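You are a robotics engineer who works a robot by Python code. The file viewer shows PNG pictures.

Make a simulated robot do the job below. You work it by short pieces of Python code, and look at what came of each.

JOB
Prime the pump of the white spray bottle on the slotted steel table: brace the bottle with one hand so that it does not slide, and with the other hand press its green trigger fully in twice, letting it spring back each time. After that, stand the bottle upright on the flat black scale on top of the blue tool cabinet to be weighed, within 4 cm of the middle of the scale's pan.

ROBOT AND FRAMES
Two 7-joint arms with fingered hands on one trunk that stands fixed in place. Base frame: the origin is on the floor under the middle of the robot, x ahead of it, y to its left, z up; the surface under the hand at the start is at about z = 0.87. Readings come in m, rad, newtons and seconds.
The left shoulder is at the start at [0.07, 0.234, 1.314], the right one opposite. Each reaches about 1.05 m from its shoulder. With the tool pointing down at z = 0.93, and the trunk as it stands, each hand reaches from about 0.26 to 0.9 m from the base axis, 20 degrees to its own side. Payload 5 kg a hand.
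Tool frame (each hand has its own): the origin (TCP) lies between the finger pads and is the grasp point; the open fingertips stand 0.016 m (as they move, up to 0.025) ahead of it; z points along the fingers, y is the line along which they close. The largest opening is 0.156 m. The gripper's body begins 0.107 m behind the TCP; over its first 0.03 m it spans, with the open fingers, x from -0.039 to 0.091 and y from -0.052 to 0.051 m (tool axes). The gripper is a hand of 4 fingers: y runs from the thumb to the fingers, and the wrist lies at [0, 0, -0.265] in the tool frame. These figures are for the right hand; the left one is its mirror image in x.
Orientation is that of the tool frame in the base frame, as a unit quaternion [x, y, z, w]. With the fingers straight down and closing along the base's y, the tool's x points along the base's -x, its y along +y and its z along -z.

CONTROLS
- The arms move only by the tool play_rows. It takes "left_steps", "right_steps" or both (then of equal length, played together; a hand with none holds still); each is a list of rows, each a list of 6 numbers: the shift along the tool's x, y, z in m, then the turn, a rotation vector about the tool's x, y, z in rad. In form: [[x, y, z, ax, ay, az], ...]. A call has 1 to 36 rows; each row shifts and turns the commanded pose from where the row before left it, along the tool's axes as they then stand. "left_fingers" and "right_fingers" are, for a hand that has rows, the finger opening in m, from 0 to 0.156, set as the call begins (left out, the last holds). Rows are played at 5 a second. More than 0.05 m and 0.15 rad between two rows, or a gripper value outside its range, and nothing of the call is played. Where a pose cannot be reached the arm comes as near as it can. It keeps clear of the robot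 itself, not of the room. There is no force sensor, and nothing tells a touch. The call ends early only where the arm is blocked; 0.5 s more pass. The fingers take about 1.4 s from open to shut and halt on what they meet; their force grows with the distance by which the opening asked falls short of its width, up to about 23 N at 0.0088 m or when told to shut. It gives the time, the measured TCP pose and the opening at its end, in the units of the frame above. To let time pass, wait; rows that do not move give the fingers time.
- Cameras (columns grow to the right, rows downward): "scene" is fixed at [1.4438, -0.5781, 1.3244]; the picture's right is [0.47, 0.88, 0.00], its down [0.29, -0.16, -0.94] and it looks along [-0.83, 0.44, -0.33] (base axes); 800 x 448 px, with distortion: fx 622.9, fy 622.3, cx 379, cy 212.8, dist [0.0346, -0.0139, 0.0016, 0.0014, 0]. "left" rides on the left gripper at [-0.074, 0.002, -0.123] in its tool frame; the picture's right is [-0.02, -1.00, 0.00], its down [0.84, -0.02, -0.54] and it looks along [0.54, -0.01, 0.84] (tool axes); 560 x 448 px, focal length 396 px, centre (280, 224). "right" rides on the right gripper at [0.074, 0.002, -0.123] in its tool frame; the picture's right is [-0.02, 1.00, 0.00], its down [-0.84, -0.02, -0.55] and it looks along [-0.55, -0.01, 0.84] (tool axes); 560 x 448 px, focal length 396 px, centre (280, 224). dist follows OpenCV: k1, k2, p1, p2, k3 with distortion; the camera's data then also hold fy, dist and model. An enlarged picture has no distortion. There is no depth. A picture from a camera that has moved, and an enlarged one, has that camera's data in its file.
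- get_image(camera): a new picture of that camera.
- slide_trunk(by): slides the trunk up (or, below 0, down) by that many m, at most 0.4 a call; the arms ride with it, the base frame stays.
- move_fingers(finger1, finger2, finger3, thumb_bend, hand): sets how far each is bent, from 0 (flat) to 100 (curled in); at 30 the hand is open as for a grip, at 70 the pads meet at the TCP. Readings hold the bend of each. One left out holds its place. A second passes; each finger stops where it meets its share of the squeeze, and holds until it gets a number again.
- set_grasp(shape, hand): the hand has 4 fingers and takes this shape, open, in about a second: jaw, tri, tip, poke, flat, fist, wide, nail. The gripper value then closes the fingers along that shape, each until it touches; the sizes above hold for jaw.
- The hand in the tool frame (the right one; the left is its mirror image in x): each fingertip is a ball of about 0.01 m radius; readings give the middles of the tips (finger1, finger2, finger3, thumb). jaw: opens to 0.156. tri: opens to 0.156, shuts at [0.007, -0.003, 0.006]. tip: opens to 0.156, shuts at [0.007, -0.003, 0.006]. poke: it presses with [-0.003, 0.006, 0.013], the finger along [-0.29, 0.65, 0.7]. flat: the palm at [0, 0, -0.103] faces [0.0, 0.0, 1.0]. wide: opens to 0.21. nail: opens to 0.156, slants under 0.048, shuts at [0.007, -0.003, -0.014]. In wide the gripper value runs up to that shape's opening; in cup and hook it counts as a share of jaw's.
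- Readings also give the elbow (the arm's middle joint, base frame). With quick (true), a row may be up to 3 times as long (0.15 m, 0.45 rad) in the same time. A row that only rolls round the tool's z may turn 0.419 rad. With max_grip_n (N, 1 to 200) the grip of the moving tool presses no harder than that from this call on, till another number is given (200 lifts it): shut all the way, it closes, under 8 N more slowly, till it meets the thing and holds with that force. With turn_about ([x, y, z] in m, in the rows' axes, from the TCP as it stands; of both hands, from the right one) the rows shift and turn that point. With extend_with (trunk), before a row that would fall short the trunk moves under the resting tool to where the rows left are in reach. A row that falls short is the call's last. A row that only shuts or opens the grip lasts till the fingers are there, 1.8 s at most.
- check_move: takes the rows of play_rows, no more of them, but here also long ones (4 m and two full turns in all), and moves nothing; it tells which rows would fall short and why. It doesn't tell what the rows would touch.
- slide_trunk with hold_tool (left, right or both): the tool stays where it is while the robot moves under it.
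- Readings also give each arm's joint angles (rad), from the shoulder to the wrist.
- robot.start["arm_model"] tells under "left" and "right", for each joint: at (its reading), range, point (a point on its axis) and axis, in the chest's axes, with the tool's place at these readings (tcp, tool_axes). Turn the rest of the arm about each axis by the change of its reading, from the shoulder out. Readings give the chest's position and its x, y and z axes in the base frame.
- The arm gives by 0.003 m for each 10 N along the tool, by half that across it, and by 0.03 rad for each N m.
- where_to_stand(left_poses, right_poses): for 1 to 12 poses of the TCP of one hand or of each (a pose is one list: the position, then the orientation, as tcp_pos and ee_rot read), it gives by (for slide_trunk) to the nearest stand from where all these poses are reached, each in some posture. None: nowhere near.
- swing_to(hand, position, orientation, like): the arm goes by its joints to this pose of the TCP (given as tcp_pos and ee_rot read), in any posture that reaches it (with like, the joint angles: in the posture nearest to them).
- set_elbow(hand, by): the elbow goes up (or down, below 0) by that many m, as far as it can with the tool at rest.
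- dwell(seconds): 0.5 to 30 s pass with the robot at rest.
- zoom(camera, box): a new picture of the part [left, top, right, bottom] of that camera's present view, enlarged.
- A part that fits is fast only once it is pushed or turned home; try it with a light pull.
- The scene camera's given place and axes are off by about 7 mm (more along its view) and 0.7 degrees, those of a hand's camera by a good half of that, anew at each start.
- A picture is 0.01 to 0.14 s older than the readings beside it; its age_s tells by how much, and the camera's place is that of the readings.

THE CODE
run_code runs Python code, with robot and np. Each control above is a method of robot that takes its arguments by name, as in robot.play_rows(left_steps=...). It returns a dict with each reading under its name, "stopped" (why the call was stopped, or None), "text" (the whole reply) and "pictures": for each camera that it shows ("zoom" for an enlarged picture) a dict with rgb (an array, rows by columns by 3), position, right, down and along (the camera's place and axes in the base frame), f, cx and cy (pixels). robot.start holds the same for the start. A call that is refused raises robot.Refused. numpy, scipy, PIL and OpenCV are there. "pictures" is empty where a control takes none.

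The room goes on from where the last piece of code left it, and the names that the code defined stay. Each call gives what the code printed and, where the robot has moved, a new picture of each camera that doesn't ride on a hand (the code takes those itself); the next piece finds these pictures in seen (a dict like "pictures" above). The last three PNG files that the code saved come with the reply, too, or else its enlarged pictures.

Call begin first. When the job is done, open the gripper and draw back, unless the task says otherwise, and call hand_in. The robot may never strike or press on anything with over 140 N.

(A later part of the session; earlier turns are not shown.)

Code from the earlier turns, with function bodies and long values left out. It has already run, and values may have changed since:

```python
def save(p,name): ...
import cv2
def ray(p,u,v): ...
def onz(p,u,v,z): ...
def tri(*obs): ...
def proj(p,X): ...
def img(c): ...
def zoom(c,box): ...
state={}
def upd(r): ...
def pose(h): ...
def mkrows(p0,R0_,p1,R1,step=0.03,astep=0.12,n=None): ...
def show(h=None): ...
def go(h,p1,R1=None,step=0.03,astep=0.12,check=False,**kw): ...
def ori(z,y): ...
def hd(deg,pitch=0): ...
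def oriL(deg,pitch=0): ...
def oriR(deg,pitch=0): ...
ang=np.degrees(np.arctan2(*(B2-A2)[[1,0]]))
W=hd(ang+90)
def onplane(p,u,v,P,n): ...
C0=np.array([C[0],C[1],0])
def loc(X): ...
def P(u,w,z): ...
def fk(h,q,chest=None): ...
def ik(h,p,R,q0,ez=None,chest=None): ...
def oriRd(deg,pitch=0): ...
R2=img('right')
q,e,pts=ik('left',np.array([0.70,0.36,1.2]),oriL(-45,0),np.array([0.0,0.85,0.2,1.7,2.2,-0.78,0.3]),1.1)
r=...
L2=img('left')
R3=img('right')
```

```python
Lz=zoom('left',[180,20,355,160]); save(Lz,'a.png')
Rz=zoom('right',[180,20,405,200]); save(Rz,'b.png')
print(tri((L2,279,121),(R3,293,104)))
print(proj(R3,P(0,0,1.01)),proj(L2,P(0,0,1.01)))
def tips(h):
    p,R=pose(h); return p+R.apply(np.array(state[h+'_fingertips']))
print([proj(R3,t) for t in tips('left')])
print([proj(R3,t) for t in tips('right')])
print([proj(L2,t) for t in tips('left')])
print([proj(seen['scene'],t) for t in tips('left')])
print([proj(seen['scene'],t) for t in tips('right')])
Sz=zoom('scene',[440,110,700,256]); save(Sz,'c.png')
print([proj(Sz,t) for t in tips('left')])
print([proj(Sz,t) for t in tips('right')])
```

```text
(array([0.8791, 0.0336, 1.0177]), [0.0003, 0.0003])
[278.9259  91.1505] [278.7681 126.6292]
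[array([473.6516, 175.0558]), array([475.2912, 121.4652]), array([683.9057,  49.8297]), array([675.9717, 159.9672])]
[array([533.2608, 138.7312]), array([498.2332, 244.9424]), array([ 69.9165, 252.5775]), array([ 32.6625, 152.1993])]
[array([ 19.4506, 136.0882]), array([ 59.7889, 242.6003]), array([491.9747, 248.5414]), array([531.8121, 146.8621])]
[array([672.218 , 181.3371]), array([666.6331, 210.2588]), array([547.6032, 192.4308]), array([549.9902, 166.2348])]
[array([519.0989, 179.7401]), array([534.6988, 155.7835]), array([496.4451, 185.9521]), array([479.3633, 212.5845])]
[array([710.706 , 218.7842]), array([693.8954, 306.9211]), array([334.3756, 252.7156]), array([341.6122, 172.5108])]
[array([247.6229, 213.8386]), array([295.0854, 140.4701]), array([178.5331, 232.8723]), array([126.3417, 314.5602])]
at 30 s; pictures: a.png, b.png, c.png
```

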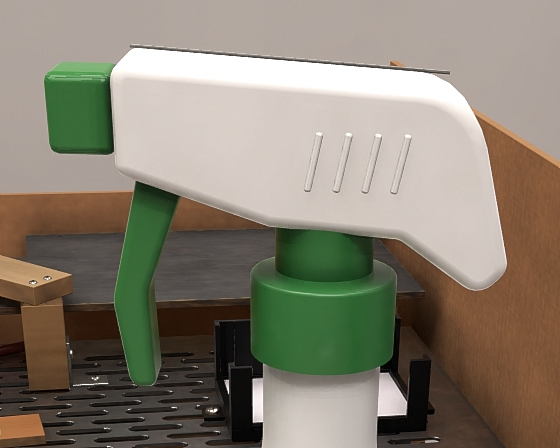

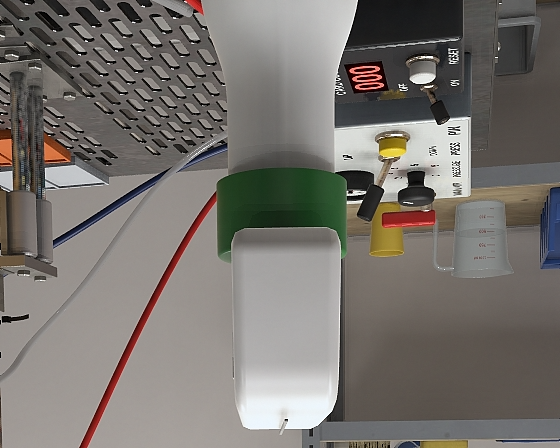

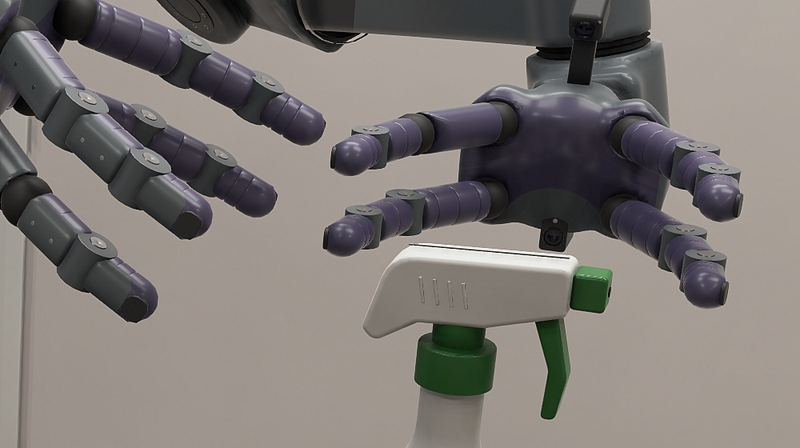

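```python
C0=C0+0.0045*W
go('left',P(0.02,0.20,1.05),oriL(ang-90,0))
r=upd(robot.set_elbow(hand='right',by=0.1)); show('right')
go('right',P(-0.10,0,0.99),oriRd(ang,28))
go('right',P(-0.085,0,0.93),oriRd(ang,28),step=0.02)
R4=img('right'); save(R4,'a.png')
L3=img('left'); save(L3,'b.png')
```

```text
left [0.7882 0.2083 1.0516] z [ 0.5419 -0.8405 -0.0032] y [ 0.8405  0.5419 -0.0001] gap 0.1562 elbow [0.2162, 0.4553, 1.0805] q [0.431, 0.707, -0.278, 1.447, 2.201, -0.88, 0.202] bend [30.0, 30.0, 30.0, 30.0]
right [ 0.7926 -0.0343  1.0792] z [ 0.7423  0.4798 -0.4677] y [-0.5444  0.8388 -0.0035] gap 0.1559 elbow [0.3132, -0.4758, 1.2272] q [1.196, 0.848, -1.292, 1.644, -2.14, 0.527, 1.936] bend [30.0, 30.0, 30.0, 30.0]
right [ 0.794  -0.0253  0.9936] z [ 0.7345  0.4883 -0.4713] y [-0.5516  0.8341  0.0045] gap 0.1559 elbow [0.3159, -0.4595, 1.2002] q [1.096, 0.785, -1.33, 1.553, -2.262, 0.412, 1.986] bend [30.0, 30.0, 30.0, 30.0]
right [ 0.8111 -0.0153  0.9289] z [ 0.7437  0.4776 -0.4679] y [-0.5422  0.8402 -0.0041] gap 0.1559 elbow [0.3263, -0.433, 1.1714] q [1.044, 0.688, -1.36, 1.403, -2.339, 0.318, 2.004] bend [30.0, 30.0, 30.0, 30.0]
at 35 s; pictures: scene, a.png, b.png
```

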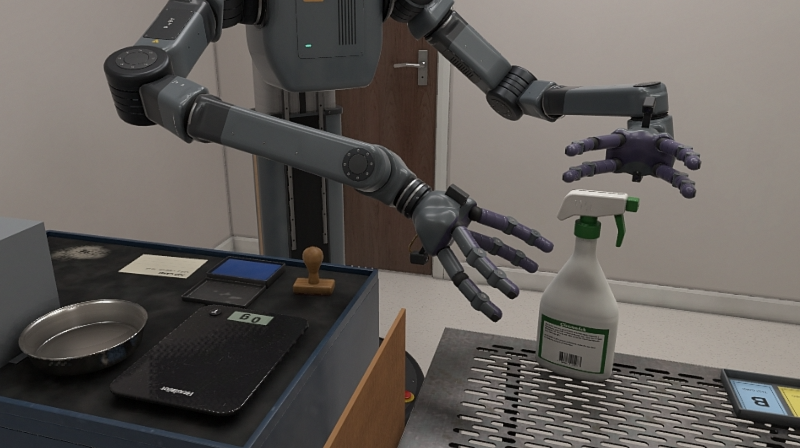

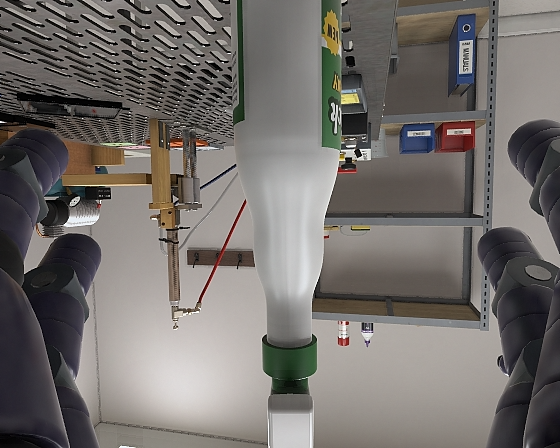

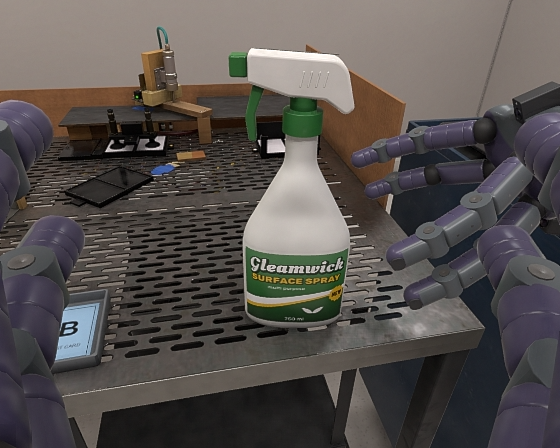

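```python
go('right',P(-0.005,0,0.866),oriRd(ang,28),step=0.012)
R5=img('right'); save(R5,'a.png')
L3=img('left'); save(L3,'b.png')
```

```text
right [0.879  0.0267 0.8629] z [ 0.7365  0.4861 -0.4705] y [-0.5475  0.8368  0.0075] gap 0.1559 elbow [0.3977, -0.3169, 1.2149] q [1.319, 0.328, -1.963, 0.88, -1.887, -0.028, 2.007] bend [30.0, 30.0, 30.0, 30.0]
at 37 s; pictures: scene, a.png, b.png
```

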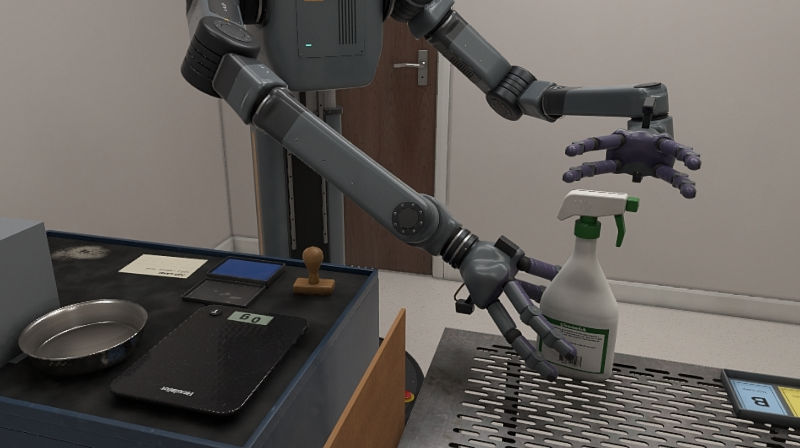

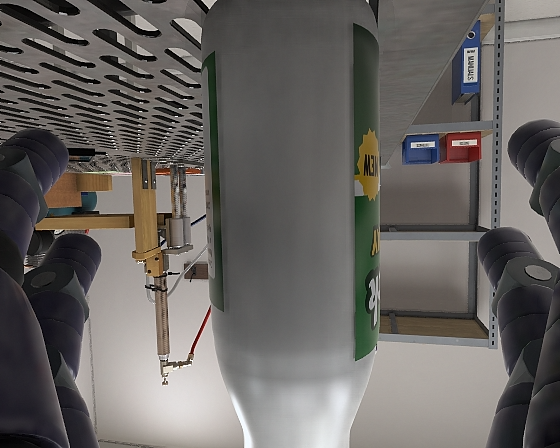

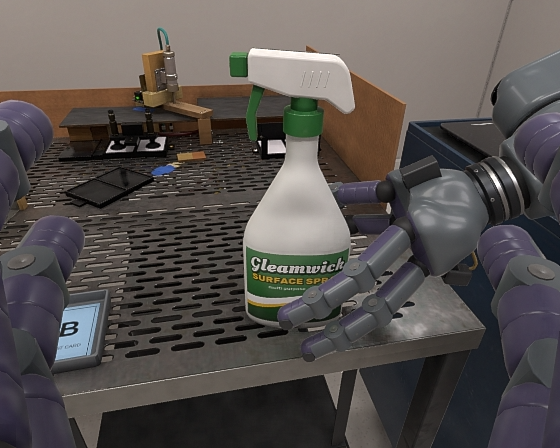

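```python
Z=[0,0,0,0,0,0]
r=upd(robot.play_rows(right_steps=[Z]*2,right_fingers=0.09)); show('right')
r=upd(robot.play_rows(right_steps=[Z]*8,right_fingers=0.0,max_grip_n=6)); show('right'); print(state['right_fingertips'])
r=upd(robot.play_rows(right_steps=[Z]*5,right_fingers=0.0,max_grip_n=200)); show('right'); print(state['right_fingertips'])
R5=img('right'); save(R5,'a.png')
L4=img('left'); save(L4,'b.png')
```

```text
right [0.8775 0.0263 0.8623] z [ 0.736   0.484  -0.4733] y [-0.5465  0.8374  0.0066] gap 0.0899 elbow [0.398, -0.3185, 1.2173] q [1.323, 0.325, -1.97, 0.878, -1.887, -0.026, 2.012] bend [47.0, 47.0, 47.0, 47.0]
right [0.8776 0.0265 0.8619] z [ 0.7405  0.4808 -0.4696] y [-0.5451  0.8384 -0.001 ] gap 0.0506 elbow [0.394, -0.3203, 1.2111] q [1.295, 0.335, -1.918, 0.88, -1.895, -0.014, 1.965] bend [56.0, 56.0, 58.0, 58.0]
[[0.0214, 0.038, 0.0063], [-0.0223, 0.0371, 0.0061], [-0.0213, -0.0331, 0.0054], [0.0225, -0.0333, 0.0061]]
right [0.8778 0.0266 0.8618] z [ 0.7407  0.4813 -0.4687] y [-0.5455  0.8381 -0.0013] gap 0.0489 elbow [0.3977, -0.3196, 1.2114] q [1.3, 0.333, -1.925, 0.878, -1.895, -0.016, 1.97] bend [56.0, 56.0, 59.0, 58.0]
[[0.0223, 0.0373, 0.0062], [-0.0221, 0.0366, 0.0057], [-0.0228, -0.0319, 0.0058], [0.0218, -0.0321, 0.0059]]
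at 44 s; pictures: scene, a.png, b.png
```

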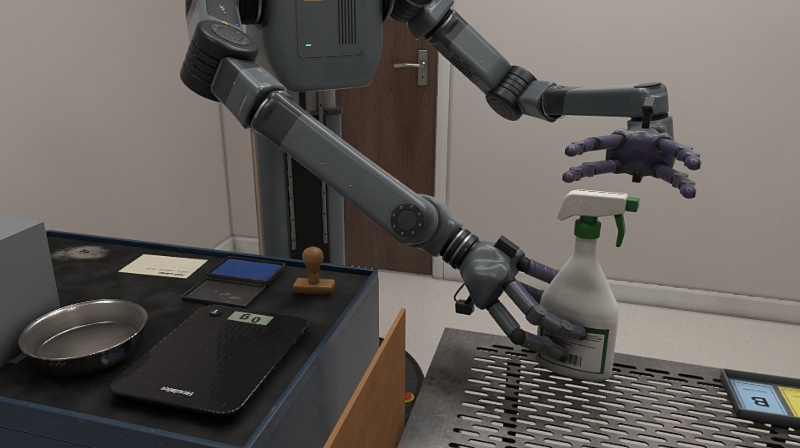

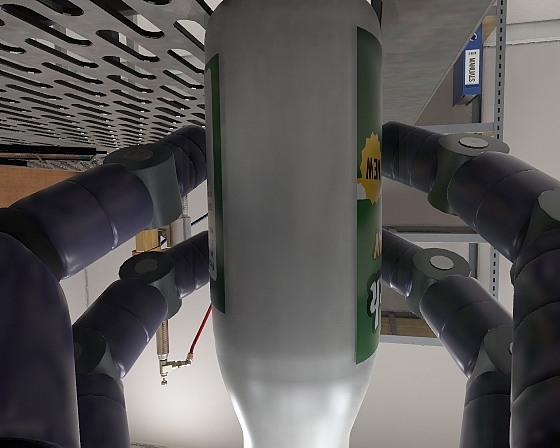

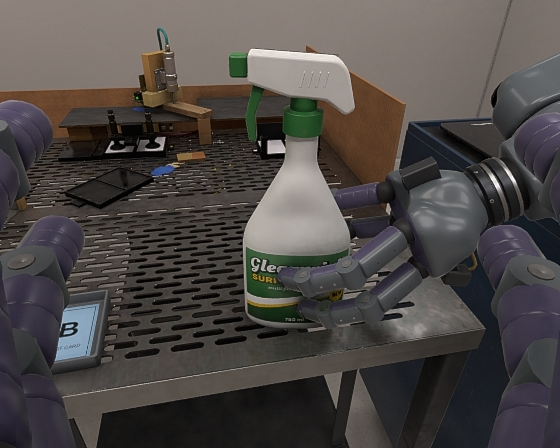

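```python
C0=C0+0.0016*W
for nm,uv in dict(trigtip=(146,383),tip_f=(130,375),knee_f=(114,300),knee_b=(154,285),top_f=(136,181),top_b=(180,196),noz=(46,110),tail=(480,289),tailb=(507,265),back=(478,125),colL=(251,300),colR=(395,300),colLb=(251,352),colLt=(251,275),neckL=(263,420),neckR=(379,420)).items():
    print('L',nm,loc(onplane(Lz,*uv,C0,W)))
go('left',P(0.008,0.07,1.026),oriL(ang-90,0),step=0.02)
L5=img('left'); save(L5,'a.png')
Sz=zoom('scene',[510,150,710,262]); save(Sz,'b.png')
print([loc(t) for t in tips('left')])
```

```text
L trigtip [0.0416 0.     1.0018]
L tip_f [ 0.0453 -0.      1.0037]
L knee_f [0.048  0.     1.0217]
L knee_b [ 0.0387 -0.      1.0254]
L top_f [ 0.0416 -0.      1.0481]
L top_b [ 0.0321 -0.      1.0452]
L noz [ 0.0599 -0.      1.0621]
L tail [-0.0357 -0.      1.0265]
L tailb [-0.0413  0.      1.0321]
L back [-0.0319  0.      1.0616]
L colL [ 0.0166 -0.      1.0225]
L colR [-0.0165 -0.      1.0235]
L colLb [ 0.0166 -0.      1.0102]
L colLt [ 0.0166 -0.      1.0283]
L neckL [ 0.0138 -0.      0.9932]
L neckR [-0.0143  0.      0.994 ]
left [0.847  0.0954 1.0266] z [ 0.5466 -0.8374 -0.0006] y [ 0.8374  0.5466 -0.0019] gap 0.1562 elbow [0.2755, 0.3834, 1.0714] q [0.606, 0.475, -0.428, 1.257, 2.072, -0.787, 0.171] bend [30.0, 30.0, 30.0, 30.0]
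[array([0.0954, 0.0664, 1.049 ]), array([0.0943, 0.0661, 1.0041]), array([-0.0812,  0.0662,  1.0052]), array([-0.0813,  0.066 ,  1.0491])]
at 46 s; pictures: scene, a.png, b.png
```

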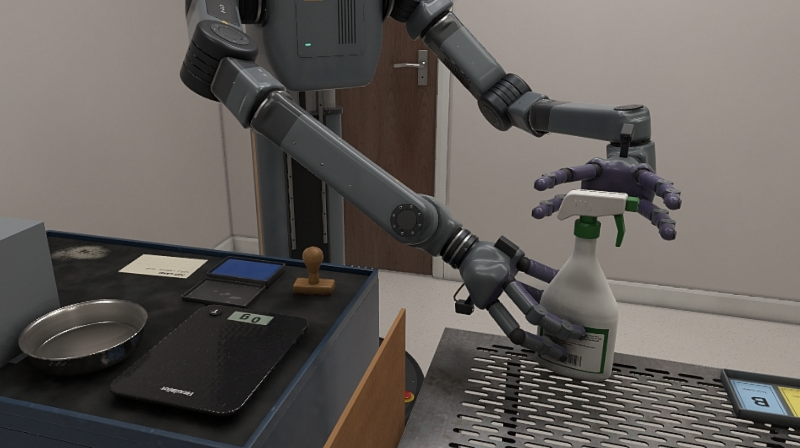

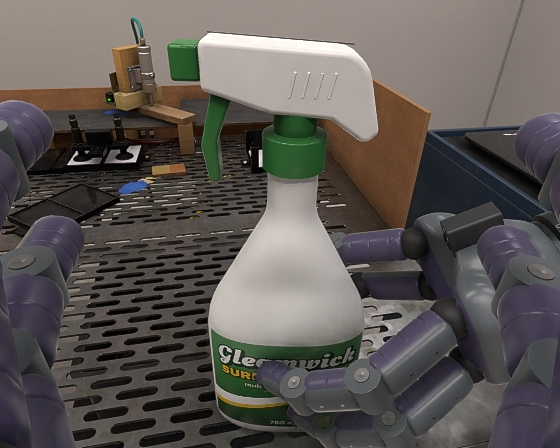

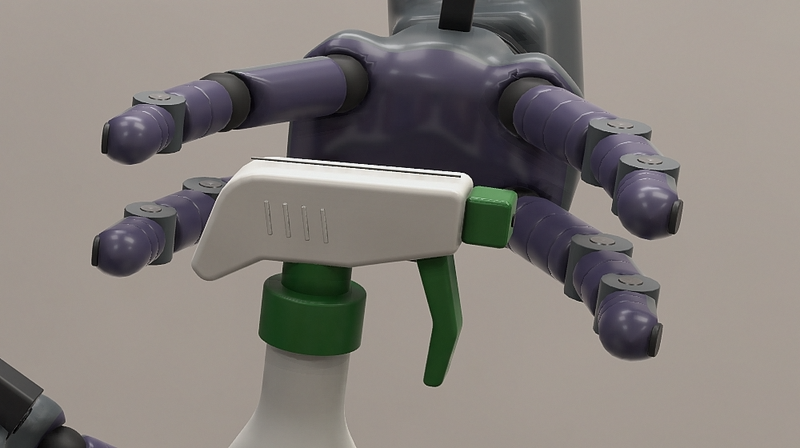

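```python
obs=np.array([(648,206),(627,329),(122,247),(133,135)],float)
pr=np.array([proj(Sz,t) for t in tips('left')]); off=(obs-pr); print(off); off=off.mean(0)
for nm,uv in dict(trigtip=(432,386),tip_f=(443,378),knee_f=(462,320),knee_b=(432,322),top_f=(454,256),top_b=(416,261),noz=(515,218),tail=(206,281),colL=(260,305),colR=(364,322),colLb=(259,332)).items():
    print('S',nm,loc(onplane(Sz,*(np.array(uv)-off),C0,W)))
for nm,uv in dict(trigtip=(215,180),knee_f=(201,146),noz=(169,60),tail=(365,141),colL=(263,150),colR=(326,150)).items():
    print('L',nm,loc(onplane(L5,*uv,C0,W)))
```

```text
[[ 12.6112 -27.8069]
 [ 15.2964 -28.0543]
 [ 15.2619 -23.1589]
 [ 16.755  -23.5883]]
S trigtip [ 0.042  -0.      0.9977]
S tip_f [ 0.0451 -0.      1.0012]
S knee_f [0.0484 0.     1.0225]
S knee_b [0.0393 0.     1.0201]
S top_f [ 0.0433 -0.      1.044 ]
S top_b [ 0.0319 -0.      1.0402]
S noz [0.06   0.     1.0599]
S tail [-0.0349  0.      1.0209]
S colL [-0.0161 -0.      1.0156]
S colR [0.0181 0.     1.016 ]
S colLb [-0.0155  0.      1.0059]
L trigtip [ 0.0438 -0.      0.9992]
L knee_f [0.0499 0.     1.0189]
L noz [0.0613 0.     1.061 ]
L tail [-0.0357 -0.      1.0239]
L colL [0.0174 0.     1.0175]
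L colR [-0.0159  0.      1.0184]
at 46 s; pictures: none, as the robot has not moved
```

```python
go('left',P(0.008,0.006,1.027),oriL(ang-90,0),step=0.012)
print([loc(t) for t in tips('left')])
r=upd(robot.move_fingers(hand='left',finger1=30,finger2=42,finger3=50,thumb_bend=40)); show('left')
print([loc(t) for t in tips('left')])
L6=img('left'); save(L6,'a.png')
Sz=zoom('scene',[510,165,710,277]); save(Sz,'b.png')
```

```text
left [0.8852 0.042  1.0236] z [ 0.5456 -0.8381 -0.0012] y [ 0.8381  0.5456 -0.0007] gap 0.1562 elbow [0.3209, 0.3377, 1.0827] q [0.731, 0.339, -0.478, 1.07, 2.04, -0.773, 0.124] bend [30.0, 30.0, 30.0, 30.0]
[array([0.0981, 0.0007, 1.0461]), array([0.0971, 0.0004, 1.0012]), array([-0.0784,  0.0007,  1.0021]), array([-0.0786,  0.0005,  1.046 ])]
left [0.8848 0.0419 1.024 ] z [ 0.5488 -0.836  -0.0024] y [ 0.836   0.5488 -0.0045] gap 0.1411 elbow [0.3143, 0.3364, 1.0847] q [0.73, 0.34, -0.48, 1.077, 2.039, -0.768, 0.129] bend [30.0, 42.0, 47.0, 39.0]
[array([0.0979, 0.0012, 1.0462]), array([ 0.0746, -0.0007,  1.002 ]), array([-0.044 , -0.0017,  1.0029]), array([-0.0585,  0.0003,  1.046 ])]
at 49 s; pictures: scene, a.png, b.png
```

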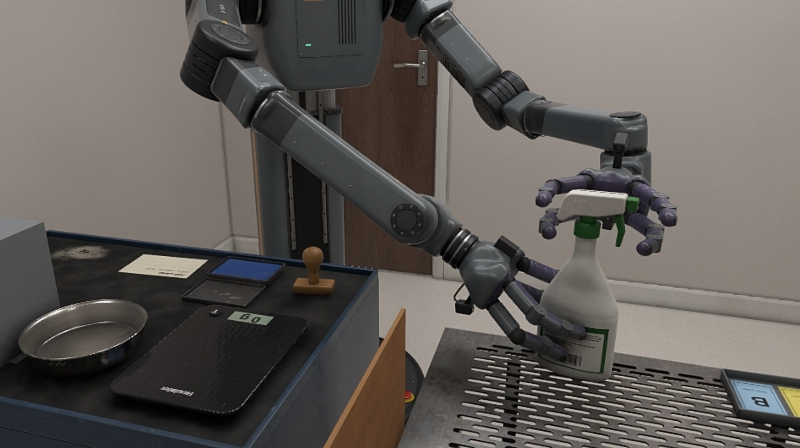

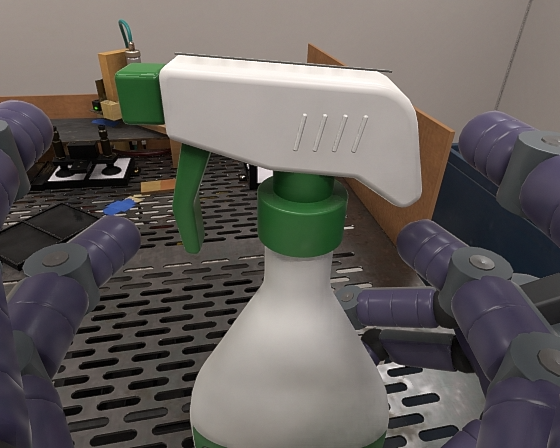

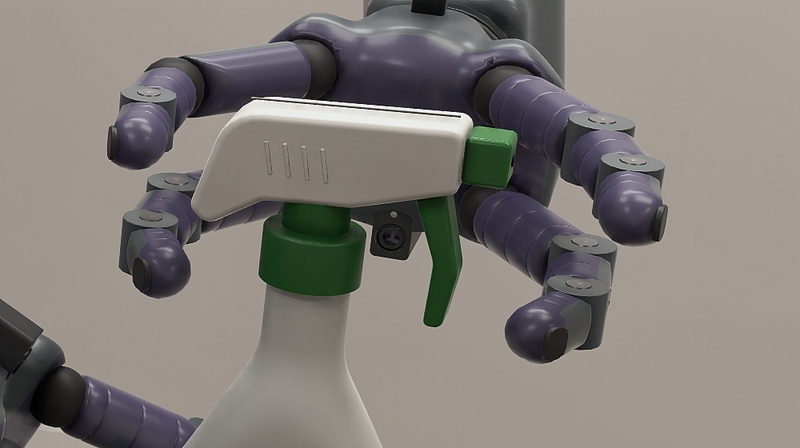

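```python
r=upd(robot.play_rows(left_steps=[[-0.003,0,0,0,0,0],Z])); show('left')
r=upd(robot.move_fingers(hand='left',finger2=49,finger3=54,thumb_bend=44))
r=upd(robot.dwell(seconds=0.5)); show('left')
print([loc(t) for t in tips('left')])
L6=img('left'); save(L6,'a.png')
Sz=zoom('scene',[530,175,690,265]); save(Sz,'b.png')
Rz=img('right'); save(Rz,'c.png')
```

```text
left [0.8853 0.0421 1.0264] z [ 0.5461 -0.8377 -0.0011] y [ 0.8377  0.5461 -0.0038] gap 0.141 elbow [0.3174, 0.339, 1.0822] q [0.735, 0.34, -0.482, 1.077, 2.035, -0.768, 0.134] bend [30.0, 42.0, 50.0, 40.0]
left [0.8853 0.0421 1.0264] z [ 0.5488 -0.836  -0.0024] y [ 0.836   0.5488 -0.0045] gap 0.1331 elbow [0.3174, 0.339, 1.0822] q [0.735, 0.34, -0.482, 1.077, 2.035, -0.768, 0.134] bend [30.0, 49.0, 54.0, 43.0]
[array([0.0984, 0.0011, 1.0486]), array([0.0607, 0.0007, 1.0041]), array([-0.0316, -0.0007,  1.0043]), array([-0.0498, -0.    ,  1.0488])]
at 51 s; pictures: scene, a.png, b.png, c.png
```

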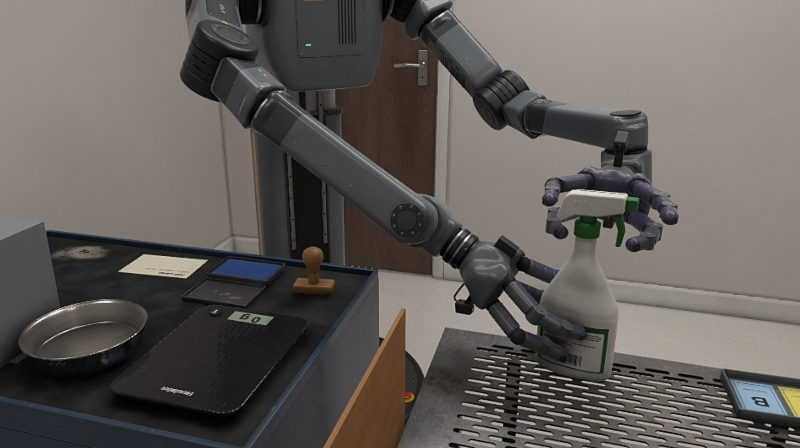

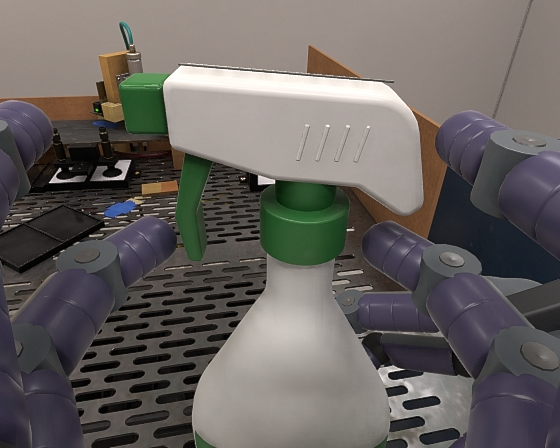

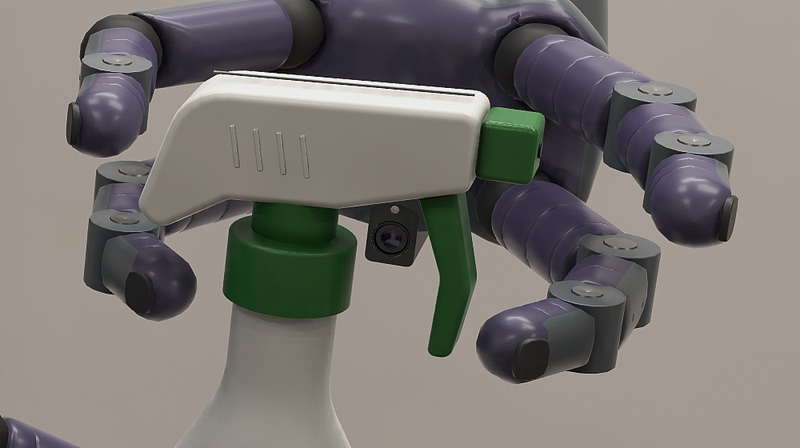

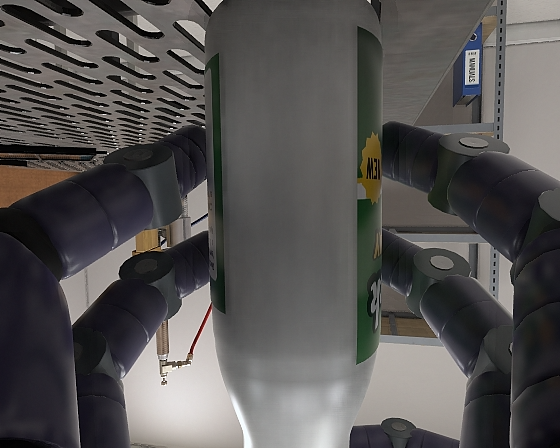

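```python
Lz=zoom('left',[110,140,260,260]); save(Lz,'a.png')
for nm,a,b in [('f2',(153,238),(514,345)),('trigtip',(196,257),(440,353)),('f3',(386,245),(162,284)),('thumb',(464,140),(110,122)),('seamA',(393,81),(214,71)),('seamB',(179,65),(475,94))]:
    X,e=tri((L6,*a),(Sz,*b)); print(nm,loc(X),e)
```

```text
f2 [0.0607 0.0058 1.0115] [0.0024, 0.0024]
trigtip [0.0433 0.0089 1.0049] [0.0014, 0.0014]
f3 [-0.0301  0.008   1.0117] [0.0006, 0.0006]
thumb [-0.0481  0.0094  1.0551] [0.0004, 0.0004]
seamA [-0.0219  0.0113  1.0731] [0.0006, 0.0006]
seamB [0.0419 0.0126 1.0762] [0.0023, 0.0023]
at 51 s; pictures: a.png
```

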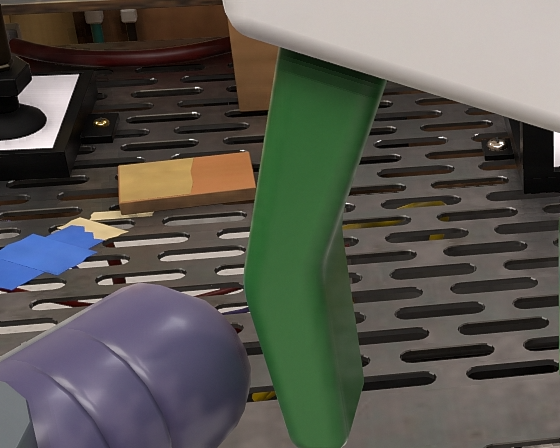

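```python
def look(tag='ab'):
    global Lc,Sc
    Lc=img('left'); save(Lc,tag[0]+'.png')
    Sc=zoom('scene',[530,175,690,265]); save(Sc,tag[1]+'.png')
    print(state['time_s'],state['left_bend'],[loc(t).round(4).tolist() for t in tips('left')])
    print('R',state['right_tcp_pos'],state['right_bend'],'L',state['left_tcp_pos'])
S_rest=Sz
r=upd(robot.move_fingers(hand='left',finger2=52,finger3=57,thumb_bend=46))
r=upd(robot.dwell(seconds=0.5))
look('cd')
r=upd(robot.move_fingers(hand='left',finger2=57))
r=upd(robot.dwell(seconds=0.5))
look()
```

```text
52.8 [30.0, 52.0, 56.0, 46.0] [[0.0986, 0.0004, 1.0489], [0.0538, 0.0002, 1.0045], [-0.0272, -0.0, 1.0052], [-0.0465, -0.0001, 1.0492]]
R [0.8773, 0.0264, 0.8619] [56.0, 57.0, 59.0, 58.0] L [0.8857, 0.0421, 1.0265]
54.2 [30.0, 54.0, 56.0, 46.0] [[0.0991, 0.0011, 1.0506], [0.0514, -0.0003, 1.0064], [-0.0266, -0.0001, 1.0068], [-0.046, -0.0002, 1.0508]]
R [0.8774, 0.0261, 0.8622] [56.0, 57.0, 59.0, 58.0] L [0.886, 0.0425, 1.0281]
at 54 s; pictures: scene, d.png, a.png, b.png
```

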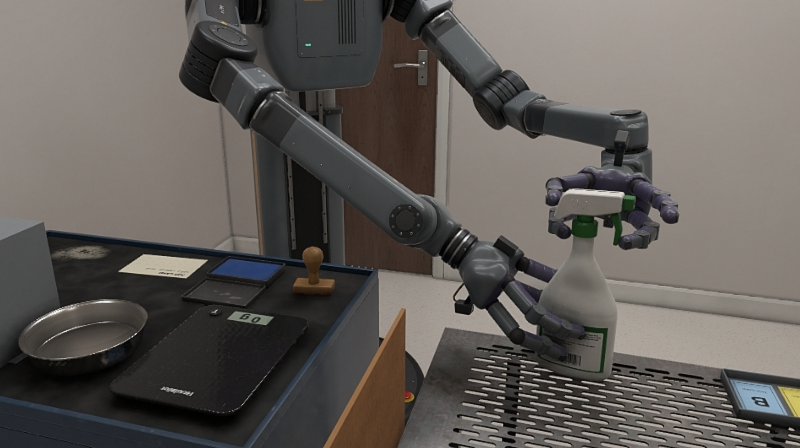

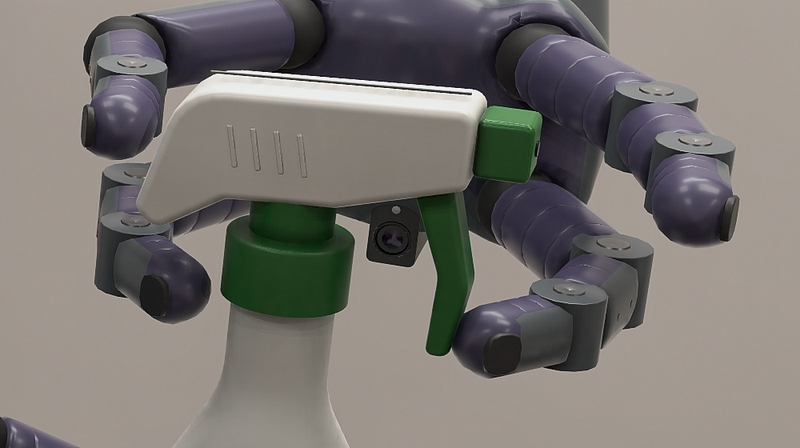

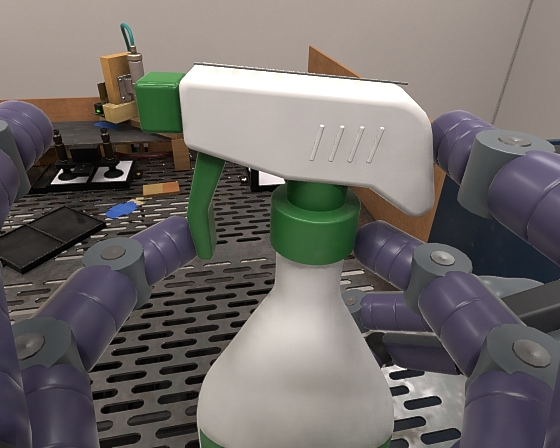

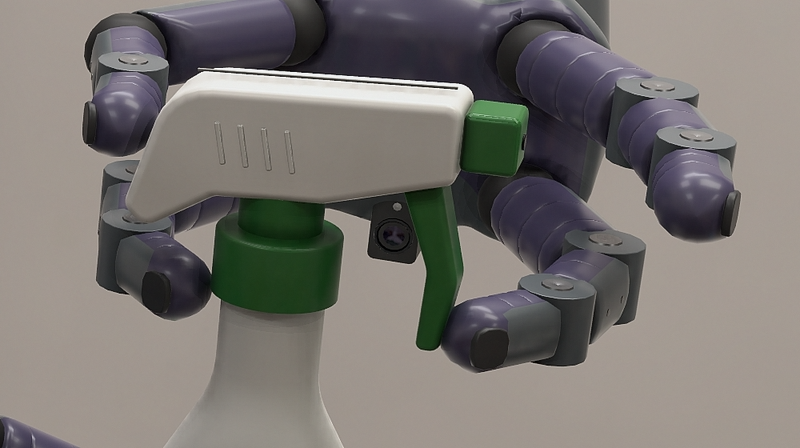

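```python
r=upd(robot.move_fingers(hand='left',finger2=68))
r=upd(robot.dwell(seconds=1))
look()
```

```text
56.1 [30.0, 54.0, 56.0, 46.0] [[0.0994, 0.0015, 1.0507], [0.051, -0.002, 1.0051], [-0.0263, 0.0003, 1.0067], [-0.0457, 0.0001, 1.0507]]
R [0.8777, 0.0258, 0.8623] [56.0, 57.0, 59.0, 58.0] L [0.886, 0.043, 1.0281]
at 56 s; pictures: scene, a.png, b.png
```

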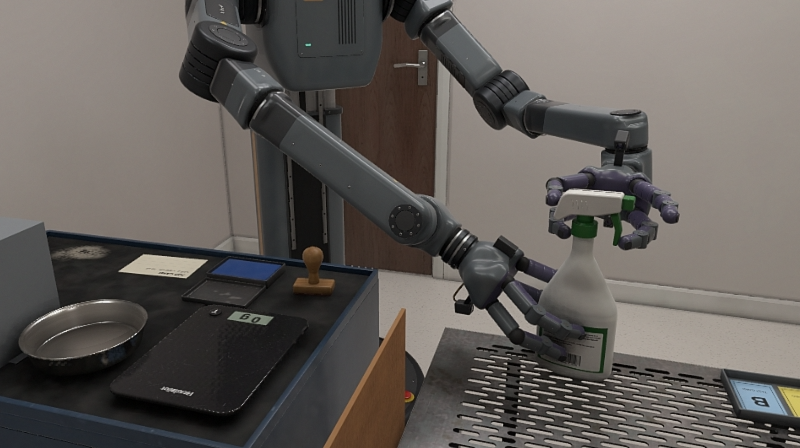

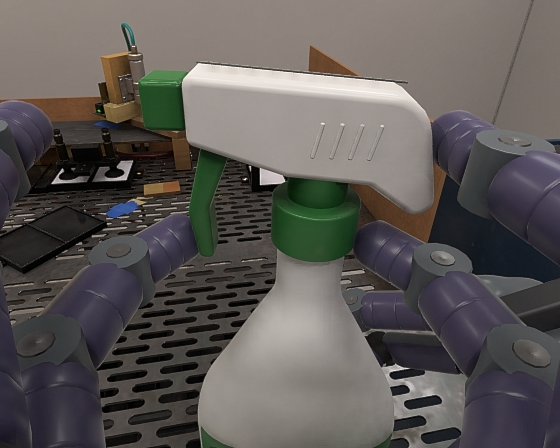

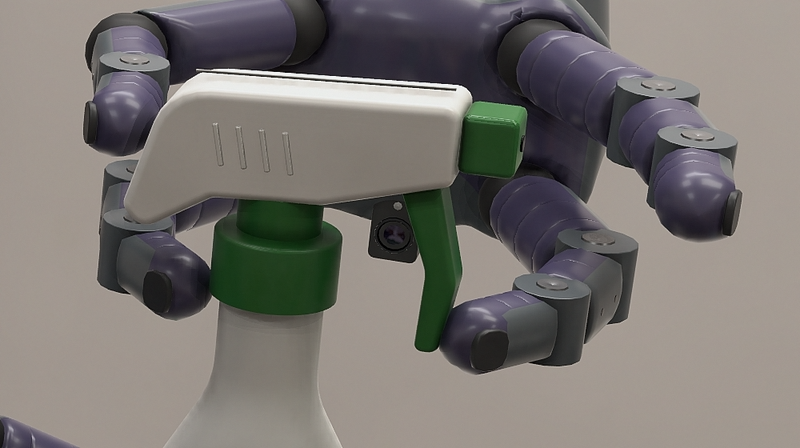

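```python
r=upd(robot.move_fingers(hand='left',finger3=60,thumb_bend=50))
r=upd(robot.dwell(seconds=1))
look()
```

```text
58.1 [30.0, 52.0, 62.0, 51.0] [[0.0961, 0.0007, 1.0486], [0.0515, -0.0027, 1.0046], [-0.0191, 0.0005, 1.0046], [-0.037, -0.0004, 1.0494]]
R [0.8791, 0.0268, 0.862] [56.0, 57.0, 59.0, 58.0] L [0.8835, 0.0406, 1.0265]
at 58 s; pictures: scene, a.png, b.png
```

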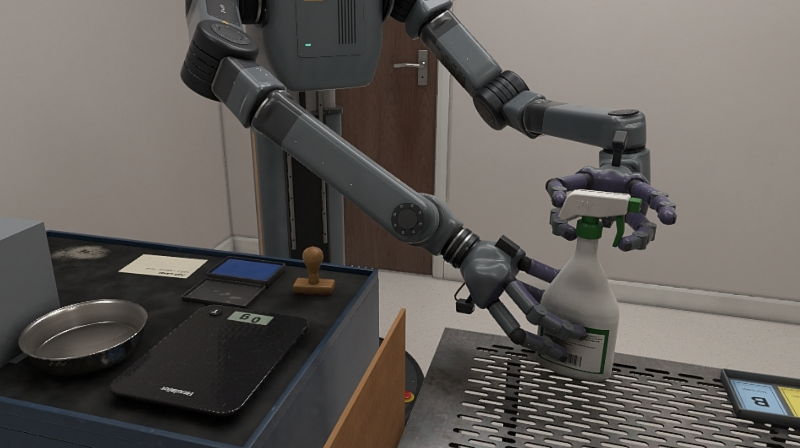

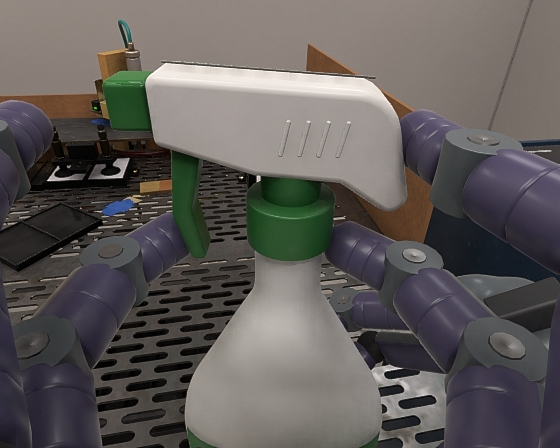

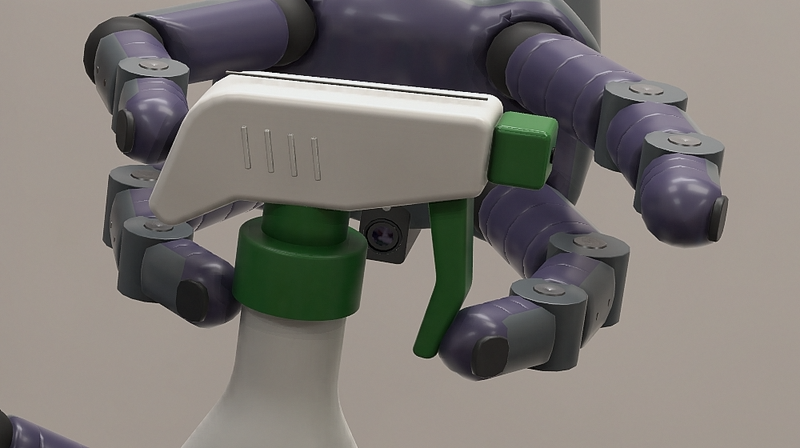

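```python
r=upd(robot.play_rows(left_steps=[[0,-0.002,0,0,0,0]]*2))
look('cd')
r=upd(robot.move_fingers(hand='left',finger3=63,thumb_bend=53))
r=upd(robot.dwell(seconds=0.5))
look()
```

```text
58.8 [30.0, 52.0, 62.0, 51.0] [[0.0941, 0.0, 1.0489], [0.0495, -0.0034, 1.0049], [-0.0202, 0.0005, 1.0041], [-0.0381, -0.0012, 1.0492]]
R [0.8787, 0.0265, 0.8616] [56.0, 57.0, 59.0, 58.0] L [0.8822, 0.0389, 1.0268]
60.3 [30.0, 51.0, 64.0, 55.0] [[0.0929, 0.0007, 1.0493], [0.0492, -0.0031, 1.0053], [-0.0177, -0.0011, 1.0057], [-0.0368, -0.0004, 1.0487]]
R [0.8791, 0.0266, 0.8621] [56.0, 57.0, 59.0, 58.0] L [0.8807, 0.039, 1.0274]
at 60 s; pictures: scene, d.png, a.png, b.png
```

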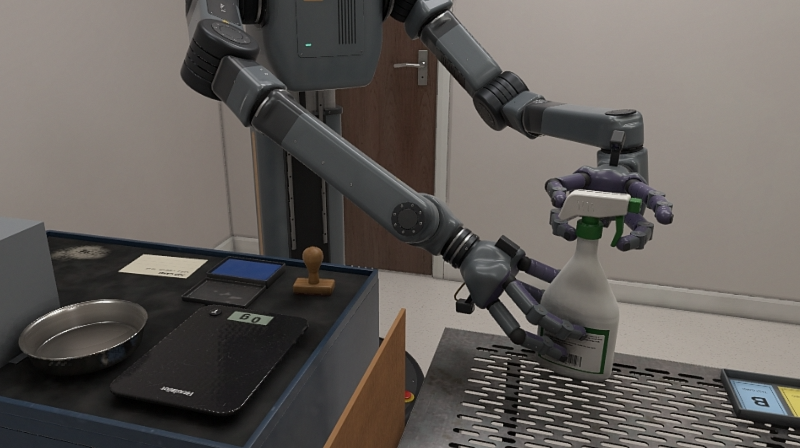

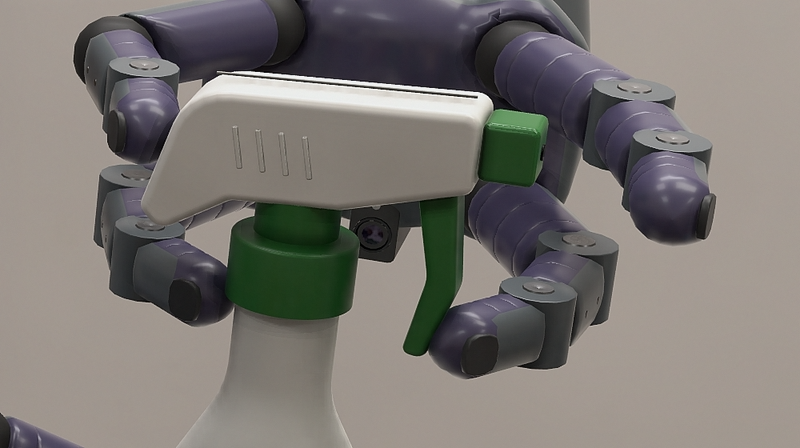

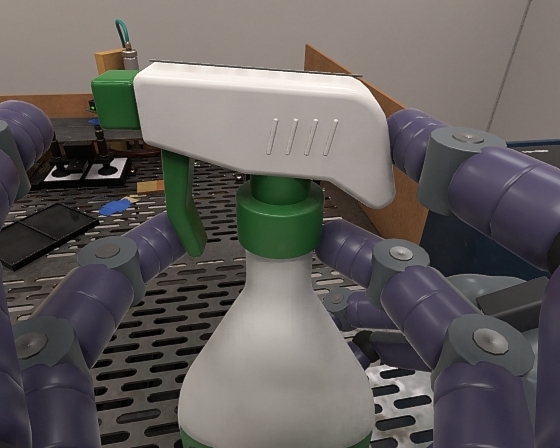

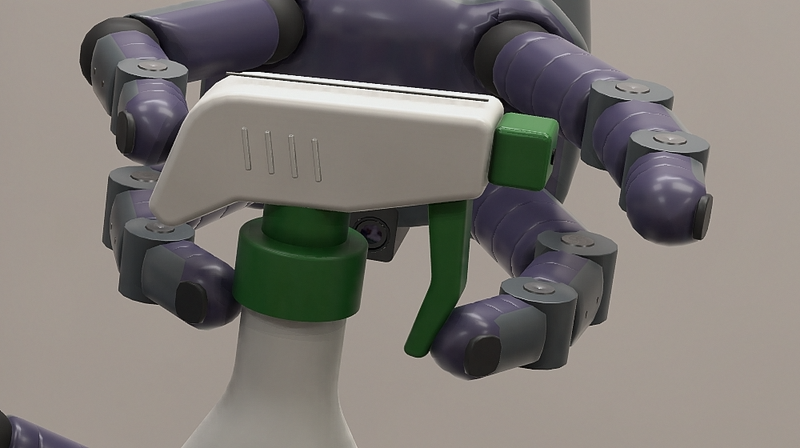

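```python
def gmask(rgb):
    a=rgb.astype(int); return ((a[...,1]>a[...,0]+14)&(a[...,1]>a[...,2]+14)).astype(np.uint8)
def trig(p):
    m=gmask(p['rgb']); m=cv2.morphologyEx(m,cv2.MORPH_OPEN,np.ones((3,3),np.uint8))
    n,lab,st,cen=cv2.connectedComponentsWithStats(m)
    idx=sorted([i for i in range(1,n) if st[i,4]>1500],key=lambda i:cen[i][0])
    if len(idx)!=3: return ('parts',len(idx))
    col,tr,nz=idx
    ys,xs=np.nonzero(lab==tr); k=ys>ys.max()-16
    tip=np.array([xs[k].mean(),ys[k].mean()])
    a,b,t=[loc(onplane(p,*x,C0,W))[[0,2]] for x in (cen[col],cen[nz],tip)]
    e=(b-a)/np.linalg.norm(b-a); th=np.arctan2(e[1],e[0])
    if 'th0' not in globals(): globals()['th0']=th
    d=th-th0; Rm=np.array([[np.cos(d),np.sin(d)],[-np.sin(d),np.cos(d)]])
    return dict(tilt_back_deg=round(float(np.degrees(d)),2),collar=(a*1000).round(1).tolist(),tip_mm=(Rm@(t-a)*1000).round(1).tolist())
print(trig(S_rest)); print(trig(Sc))
def brief():
    global Sc
    Sc=zoom('scene',[530,175,690,265]); print(state['time_s'],state['left_bend'],trig(Sc),loc(tips('left')[1]),loc(pose('left')[0]))
r=upd(robot.play_rows(left_steps=[[0,-0.002,0,0,0,0]]*2)); brief()
r=upd(robot.move_fingers(hand='left',finger3=66,thumb_bend=56)); r=upd(robot.dwell(seconds=0.5)); brief()
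look()
```

```text
{'tilt_back_deg': 0.0, 'collar': [4.9, 1026.6], 'tip_mm': [40.7, -16.2]}
{'tilt_back_deg': -0.87, 'collar': [7.5, 1026.1], 'tip_mm': [32.6, -16.6]}
61.1 [30.0, 51.0, 64.0, 55.0] {'tilt_back_deg': -0.26, 'collar': [5.3, 1026.0], 'tip_mm': [31.5, -16.6]} [ 0.0456 -0.0032  1.0052] [-0.0005  0.0057  1.0273]
62.5 [30.0, 50.0, 67.0, 57.0] {'tilt_back_deg': -1.36, 'collar': [9.2, 1026.5], 'tip_mm': [27.8, -15.7]} [ 0.0464 -0.0022  1.0039] [-0.0001  0.0066  1.0265]
62.5 [30.0, 50.0, 67.0, 57.0] [[0.0884, 0.0014, 1.0486], [0.0464, -0.0022, 1.0039], [-0.0151, 0.0005, 1.0047], [-0.0346, -0.0006, 1.0495]]
R [0.8794, 0.0271, 0.8624] [56.0, 57.0, 59.0, 58.0] L [0.8768, 0.0368, 1.0265]
at 63 s; pictures: scene, a.png, b.png
```

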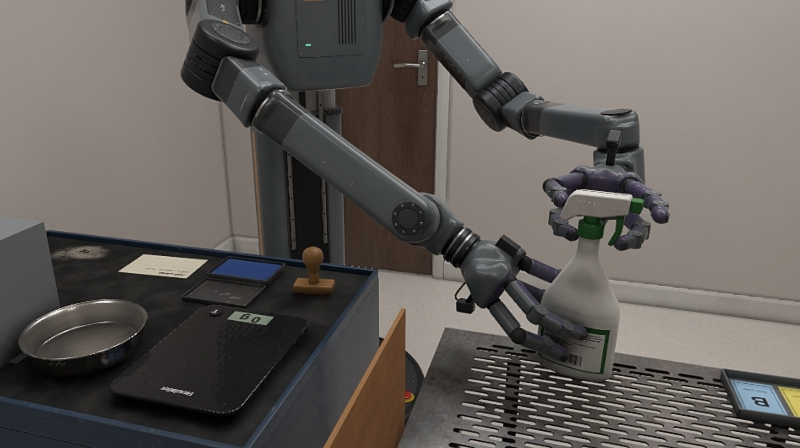

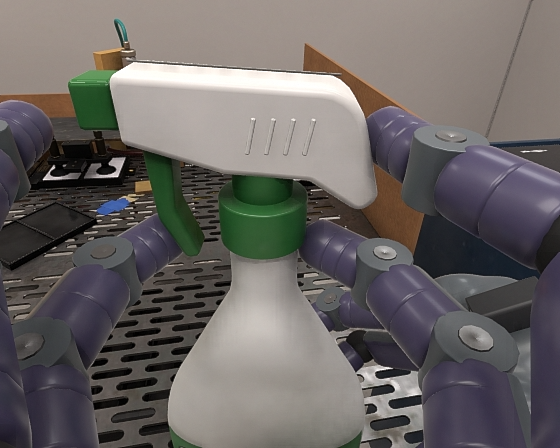

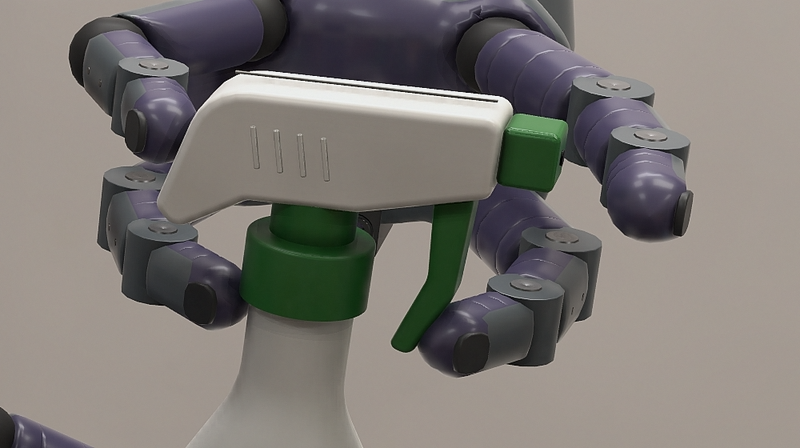

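```python
r=upd(robot.play_rows(left_steps=[[0,-0.002,0,0,0,0]]*3)); brief()
r=upd(robot.move_fingers(hand='left',finger3=68,thumb_bend=58)); r=upd(robot.dwell(seconds=0.5)); brief()
look()
```

```text
63.4 [30.0, 50.0, 68.0, 57.0] {'tilt_back_deg': -0.67, 'collar': [6.7, 1026.0], 'tip_mm': [26.4, -15.6]} [ 0.0411 -0.0036  1.0033] [-0.0055  0.005   1.0259]
65.4 [30.0, 50.0, 67.0, 58.0] {'tilt_back_deg': -0.33, 'collar': [5.5, 1025.4], 'tip_mm': [27.4, -15.9]} [ 0.0435 -0.0048  1.0043] [-0.0044  0.004   1.0267]
65.4 [30.0, 50.0, 67.0, 58.0] [[0.0842, -0.0013, 1.0486], [0.0435, -0.0048, 1.0043], [-0.0191, -0.0024, 1.0045], [-0.0386, -0.0033, 1.0487]]
R [0.8787, 0.0268, 0.8625] [57.0, 57.0, 58.0, 58.0] L [0.8747, 0.0323, 1.0267]
at 66 s; pictures: scene, a.png, b.png
```

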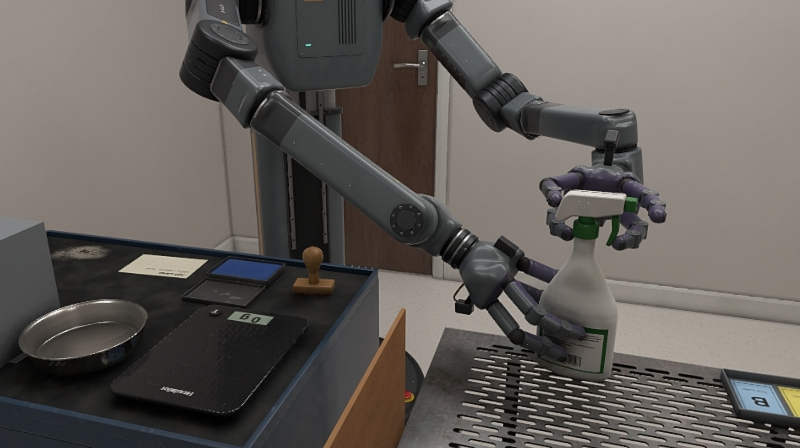

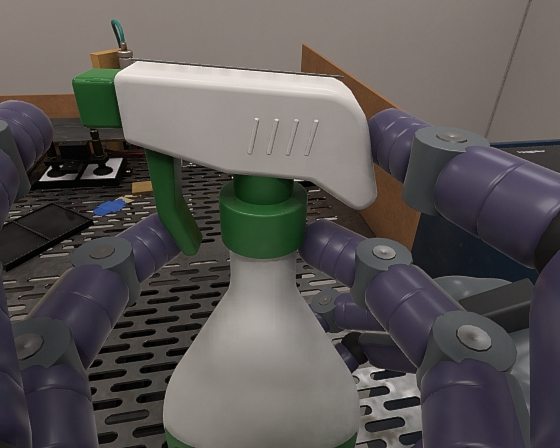

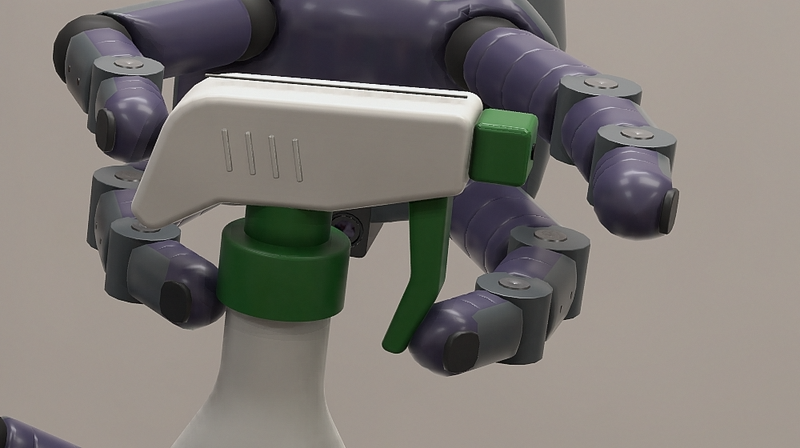

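```python
R6=img('right'); save(R6,'a.png')
Sz2=zoom('scene',[460,170,760,400]); save(Sz2,'b.png')
print(state['right_fingertips'],state['left_fingertips'])
show()
```

```text
[[0.0215, 0.0355, 0.0058], [-0.0221, 0.0366, 0.0057], [-0.0219, -0.0333, 0.0056], [0.0221, -0.0326, 0.0057]] [[-0.0226, 0.0884, 0.0055], [0.022, 0.048, 0.009], [0.0223, -0.0146, 0.0064], [-0.0218, -0.0344, 0.007]]
left [0.8747 0.0323 1.0267] z [ 0.5498 -0.8353 -0.0042] y [ 0.8353  0.5498 -0.0071] gap 0.1068 elbow [0.3064, 0.344, 1.0752] q [0.696, 0.363, -0.499, 1.161, 2.021, -0.723, 0.178] bend [30.0, 50.0, 67.0, 58.0]
right [0.8787 0.0268 0.8625] z [ 0.7399  0.4803 -0.471 ] y [-0.543   0.8397  0.0033] gap 0.0493 elbow [0.3972, -0.3213, 1.2127] q [1.3, 0.333, -1.927, 0.878, -1.89, -0.012, 1.974] bend [57.0, 57.0, 58.0, 58.0]
at 66 s; pictures: a.png, b.png
```

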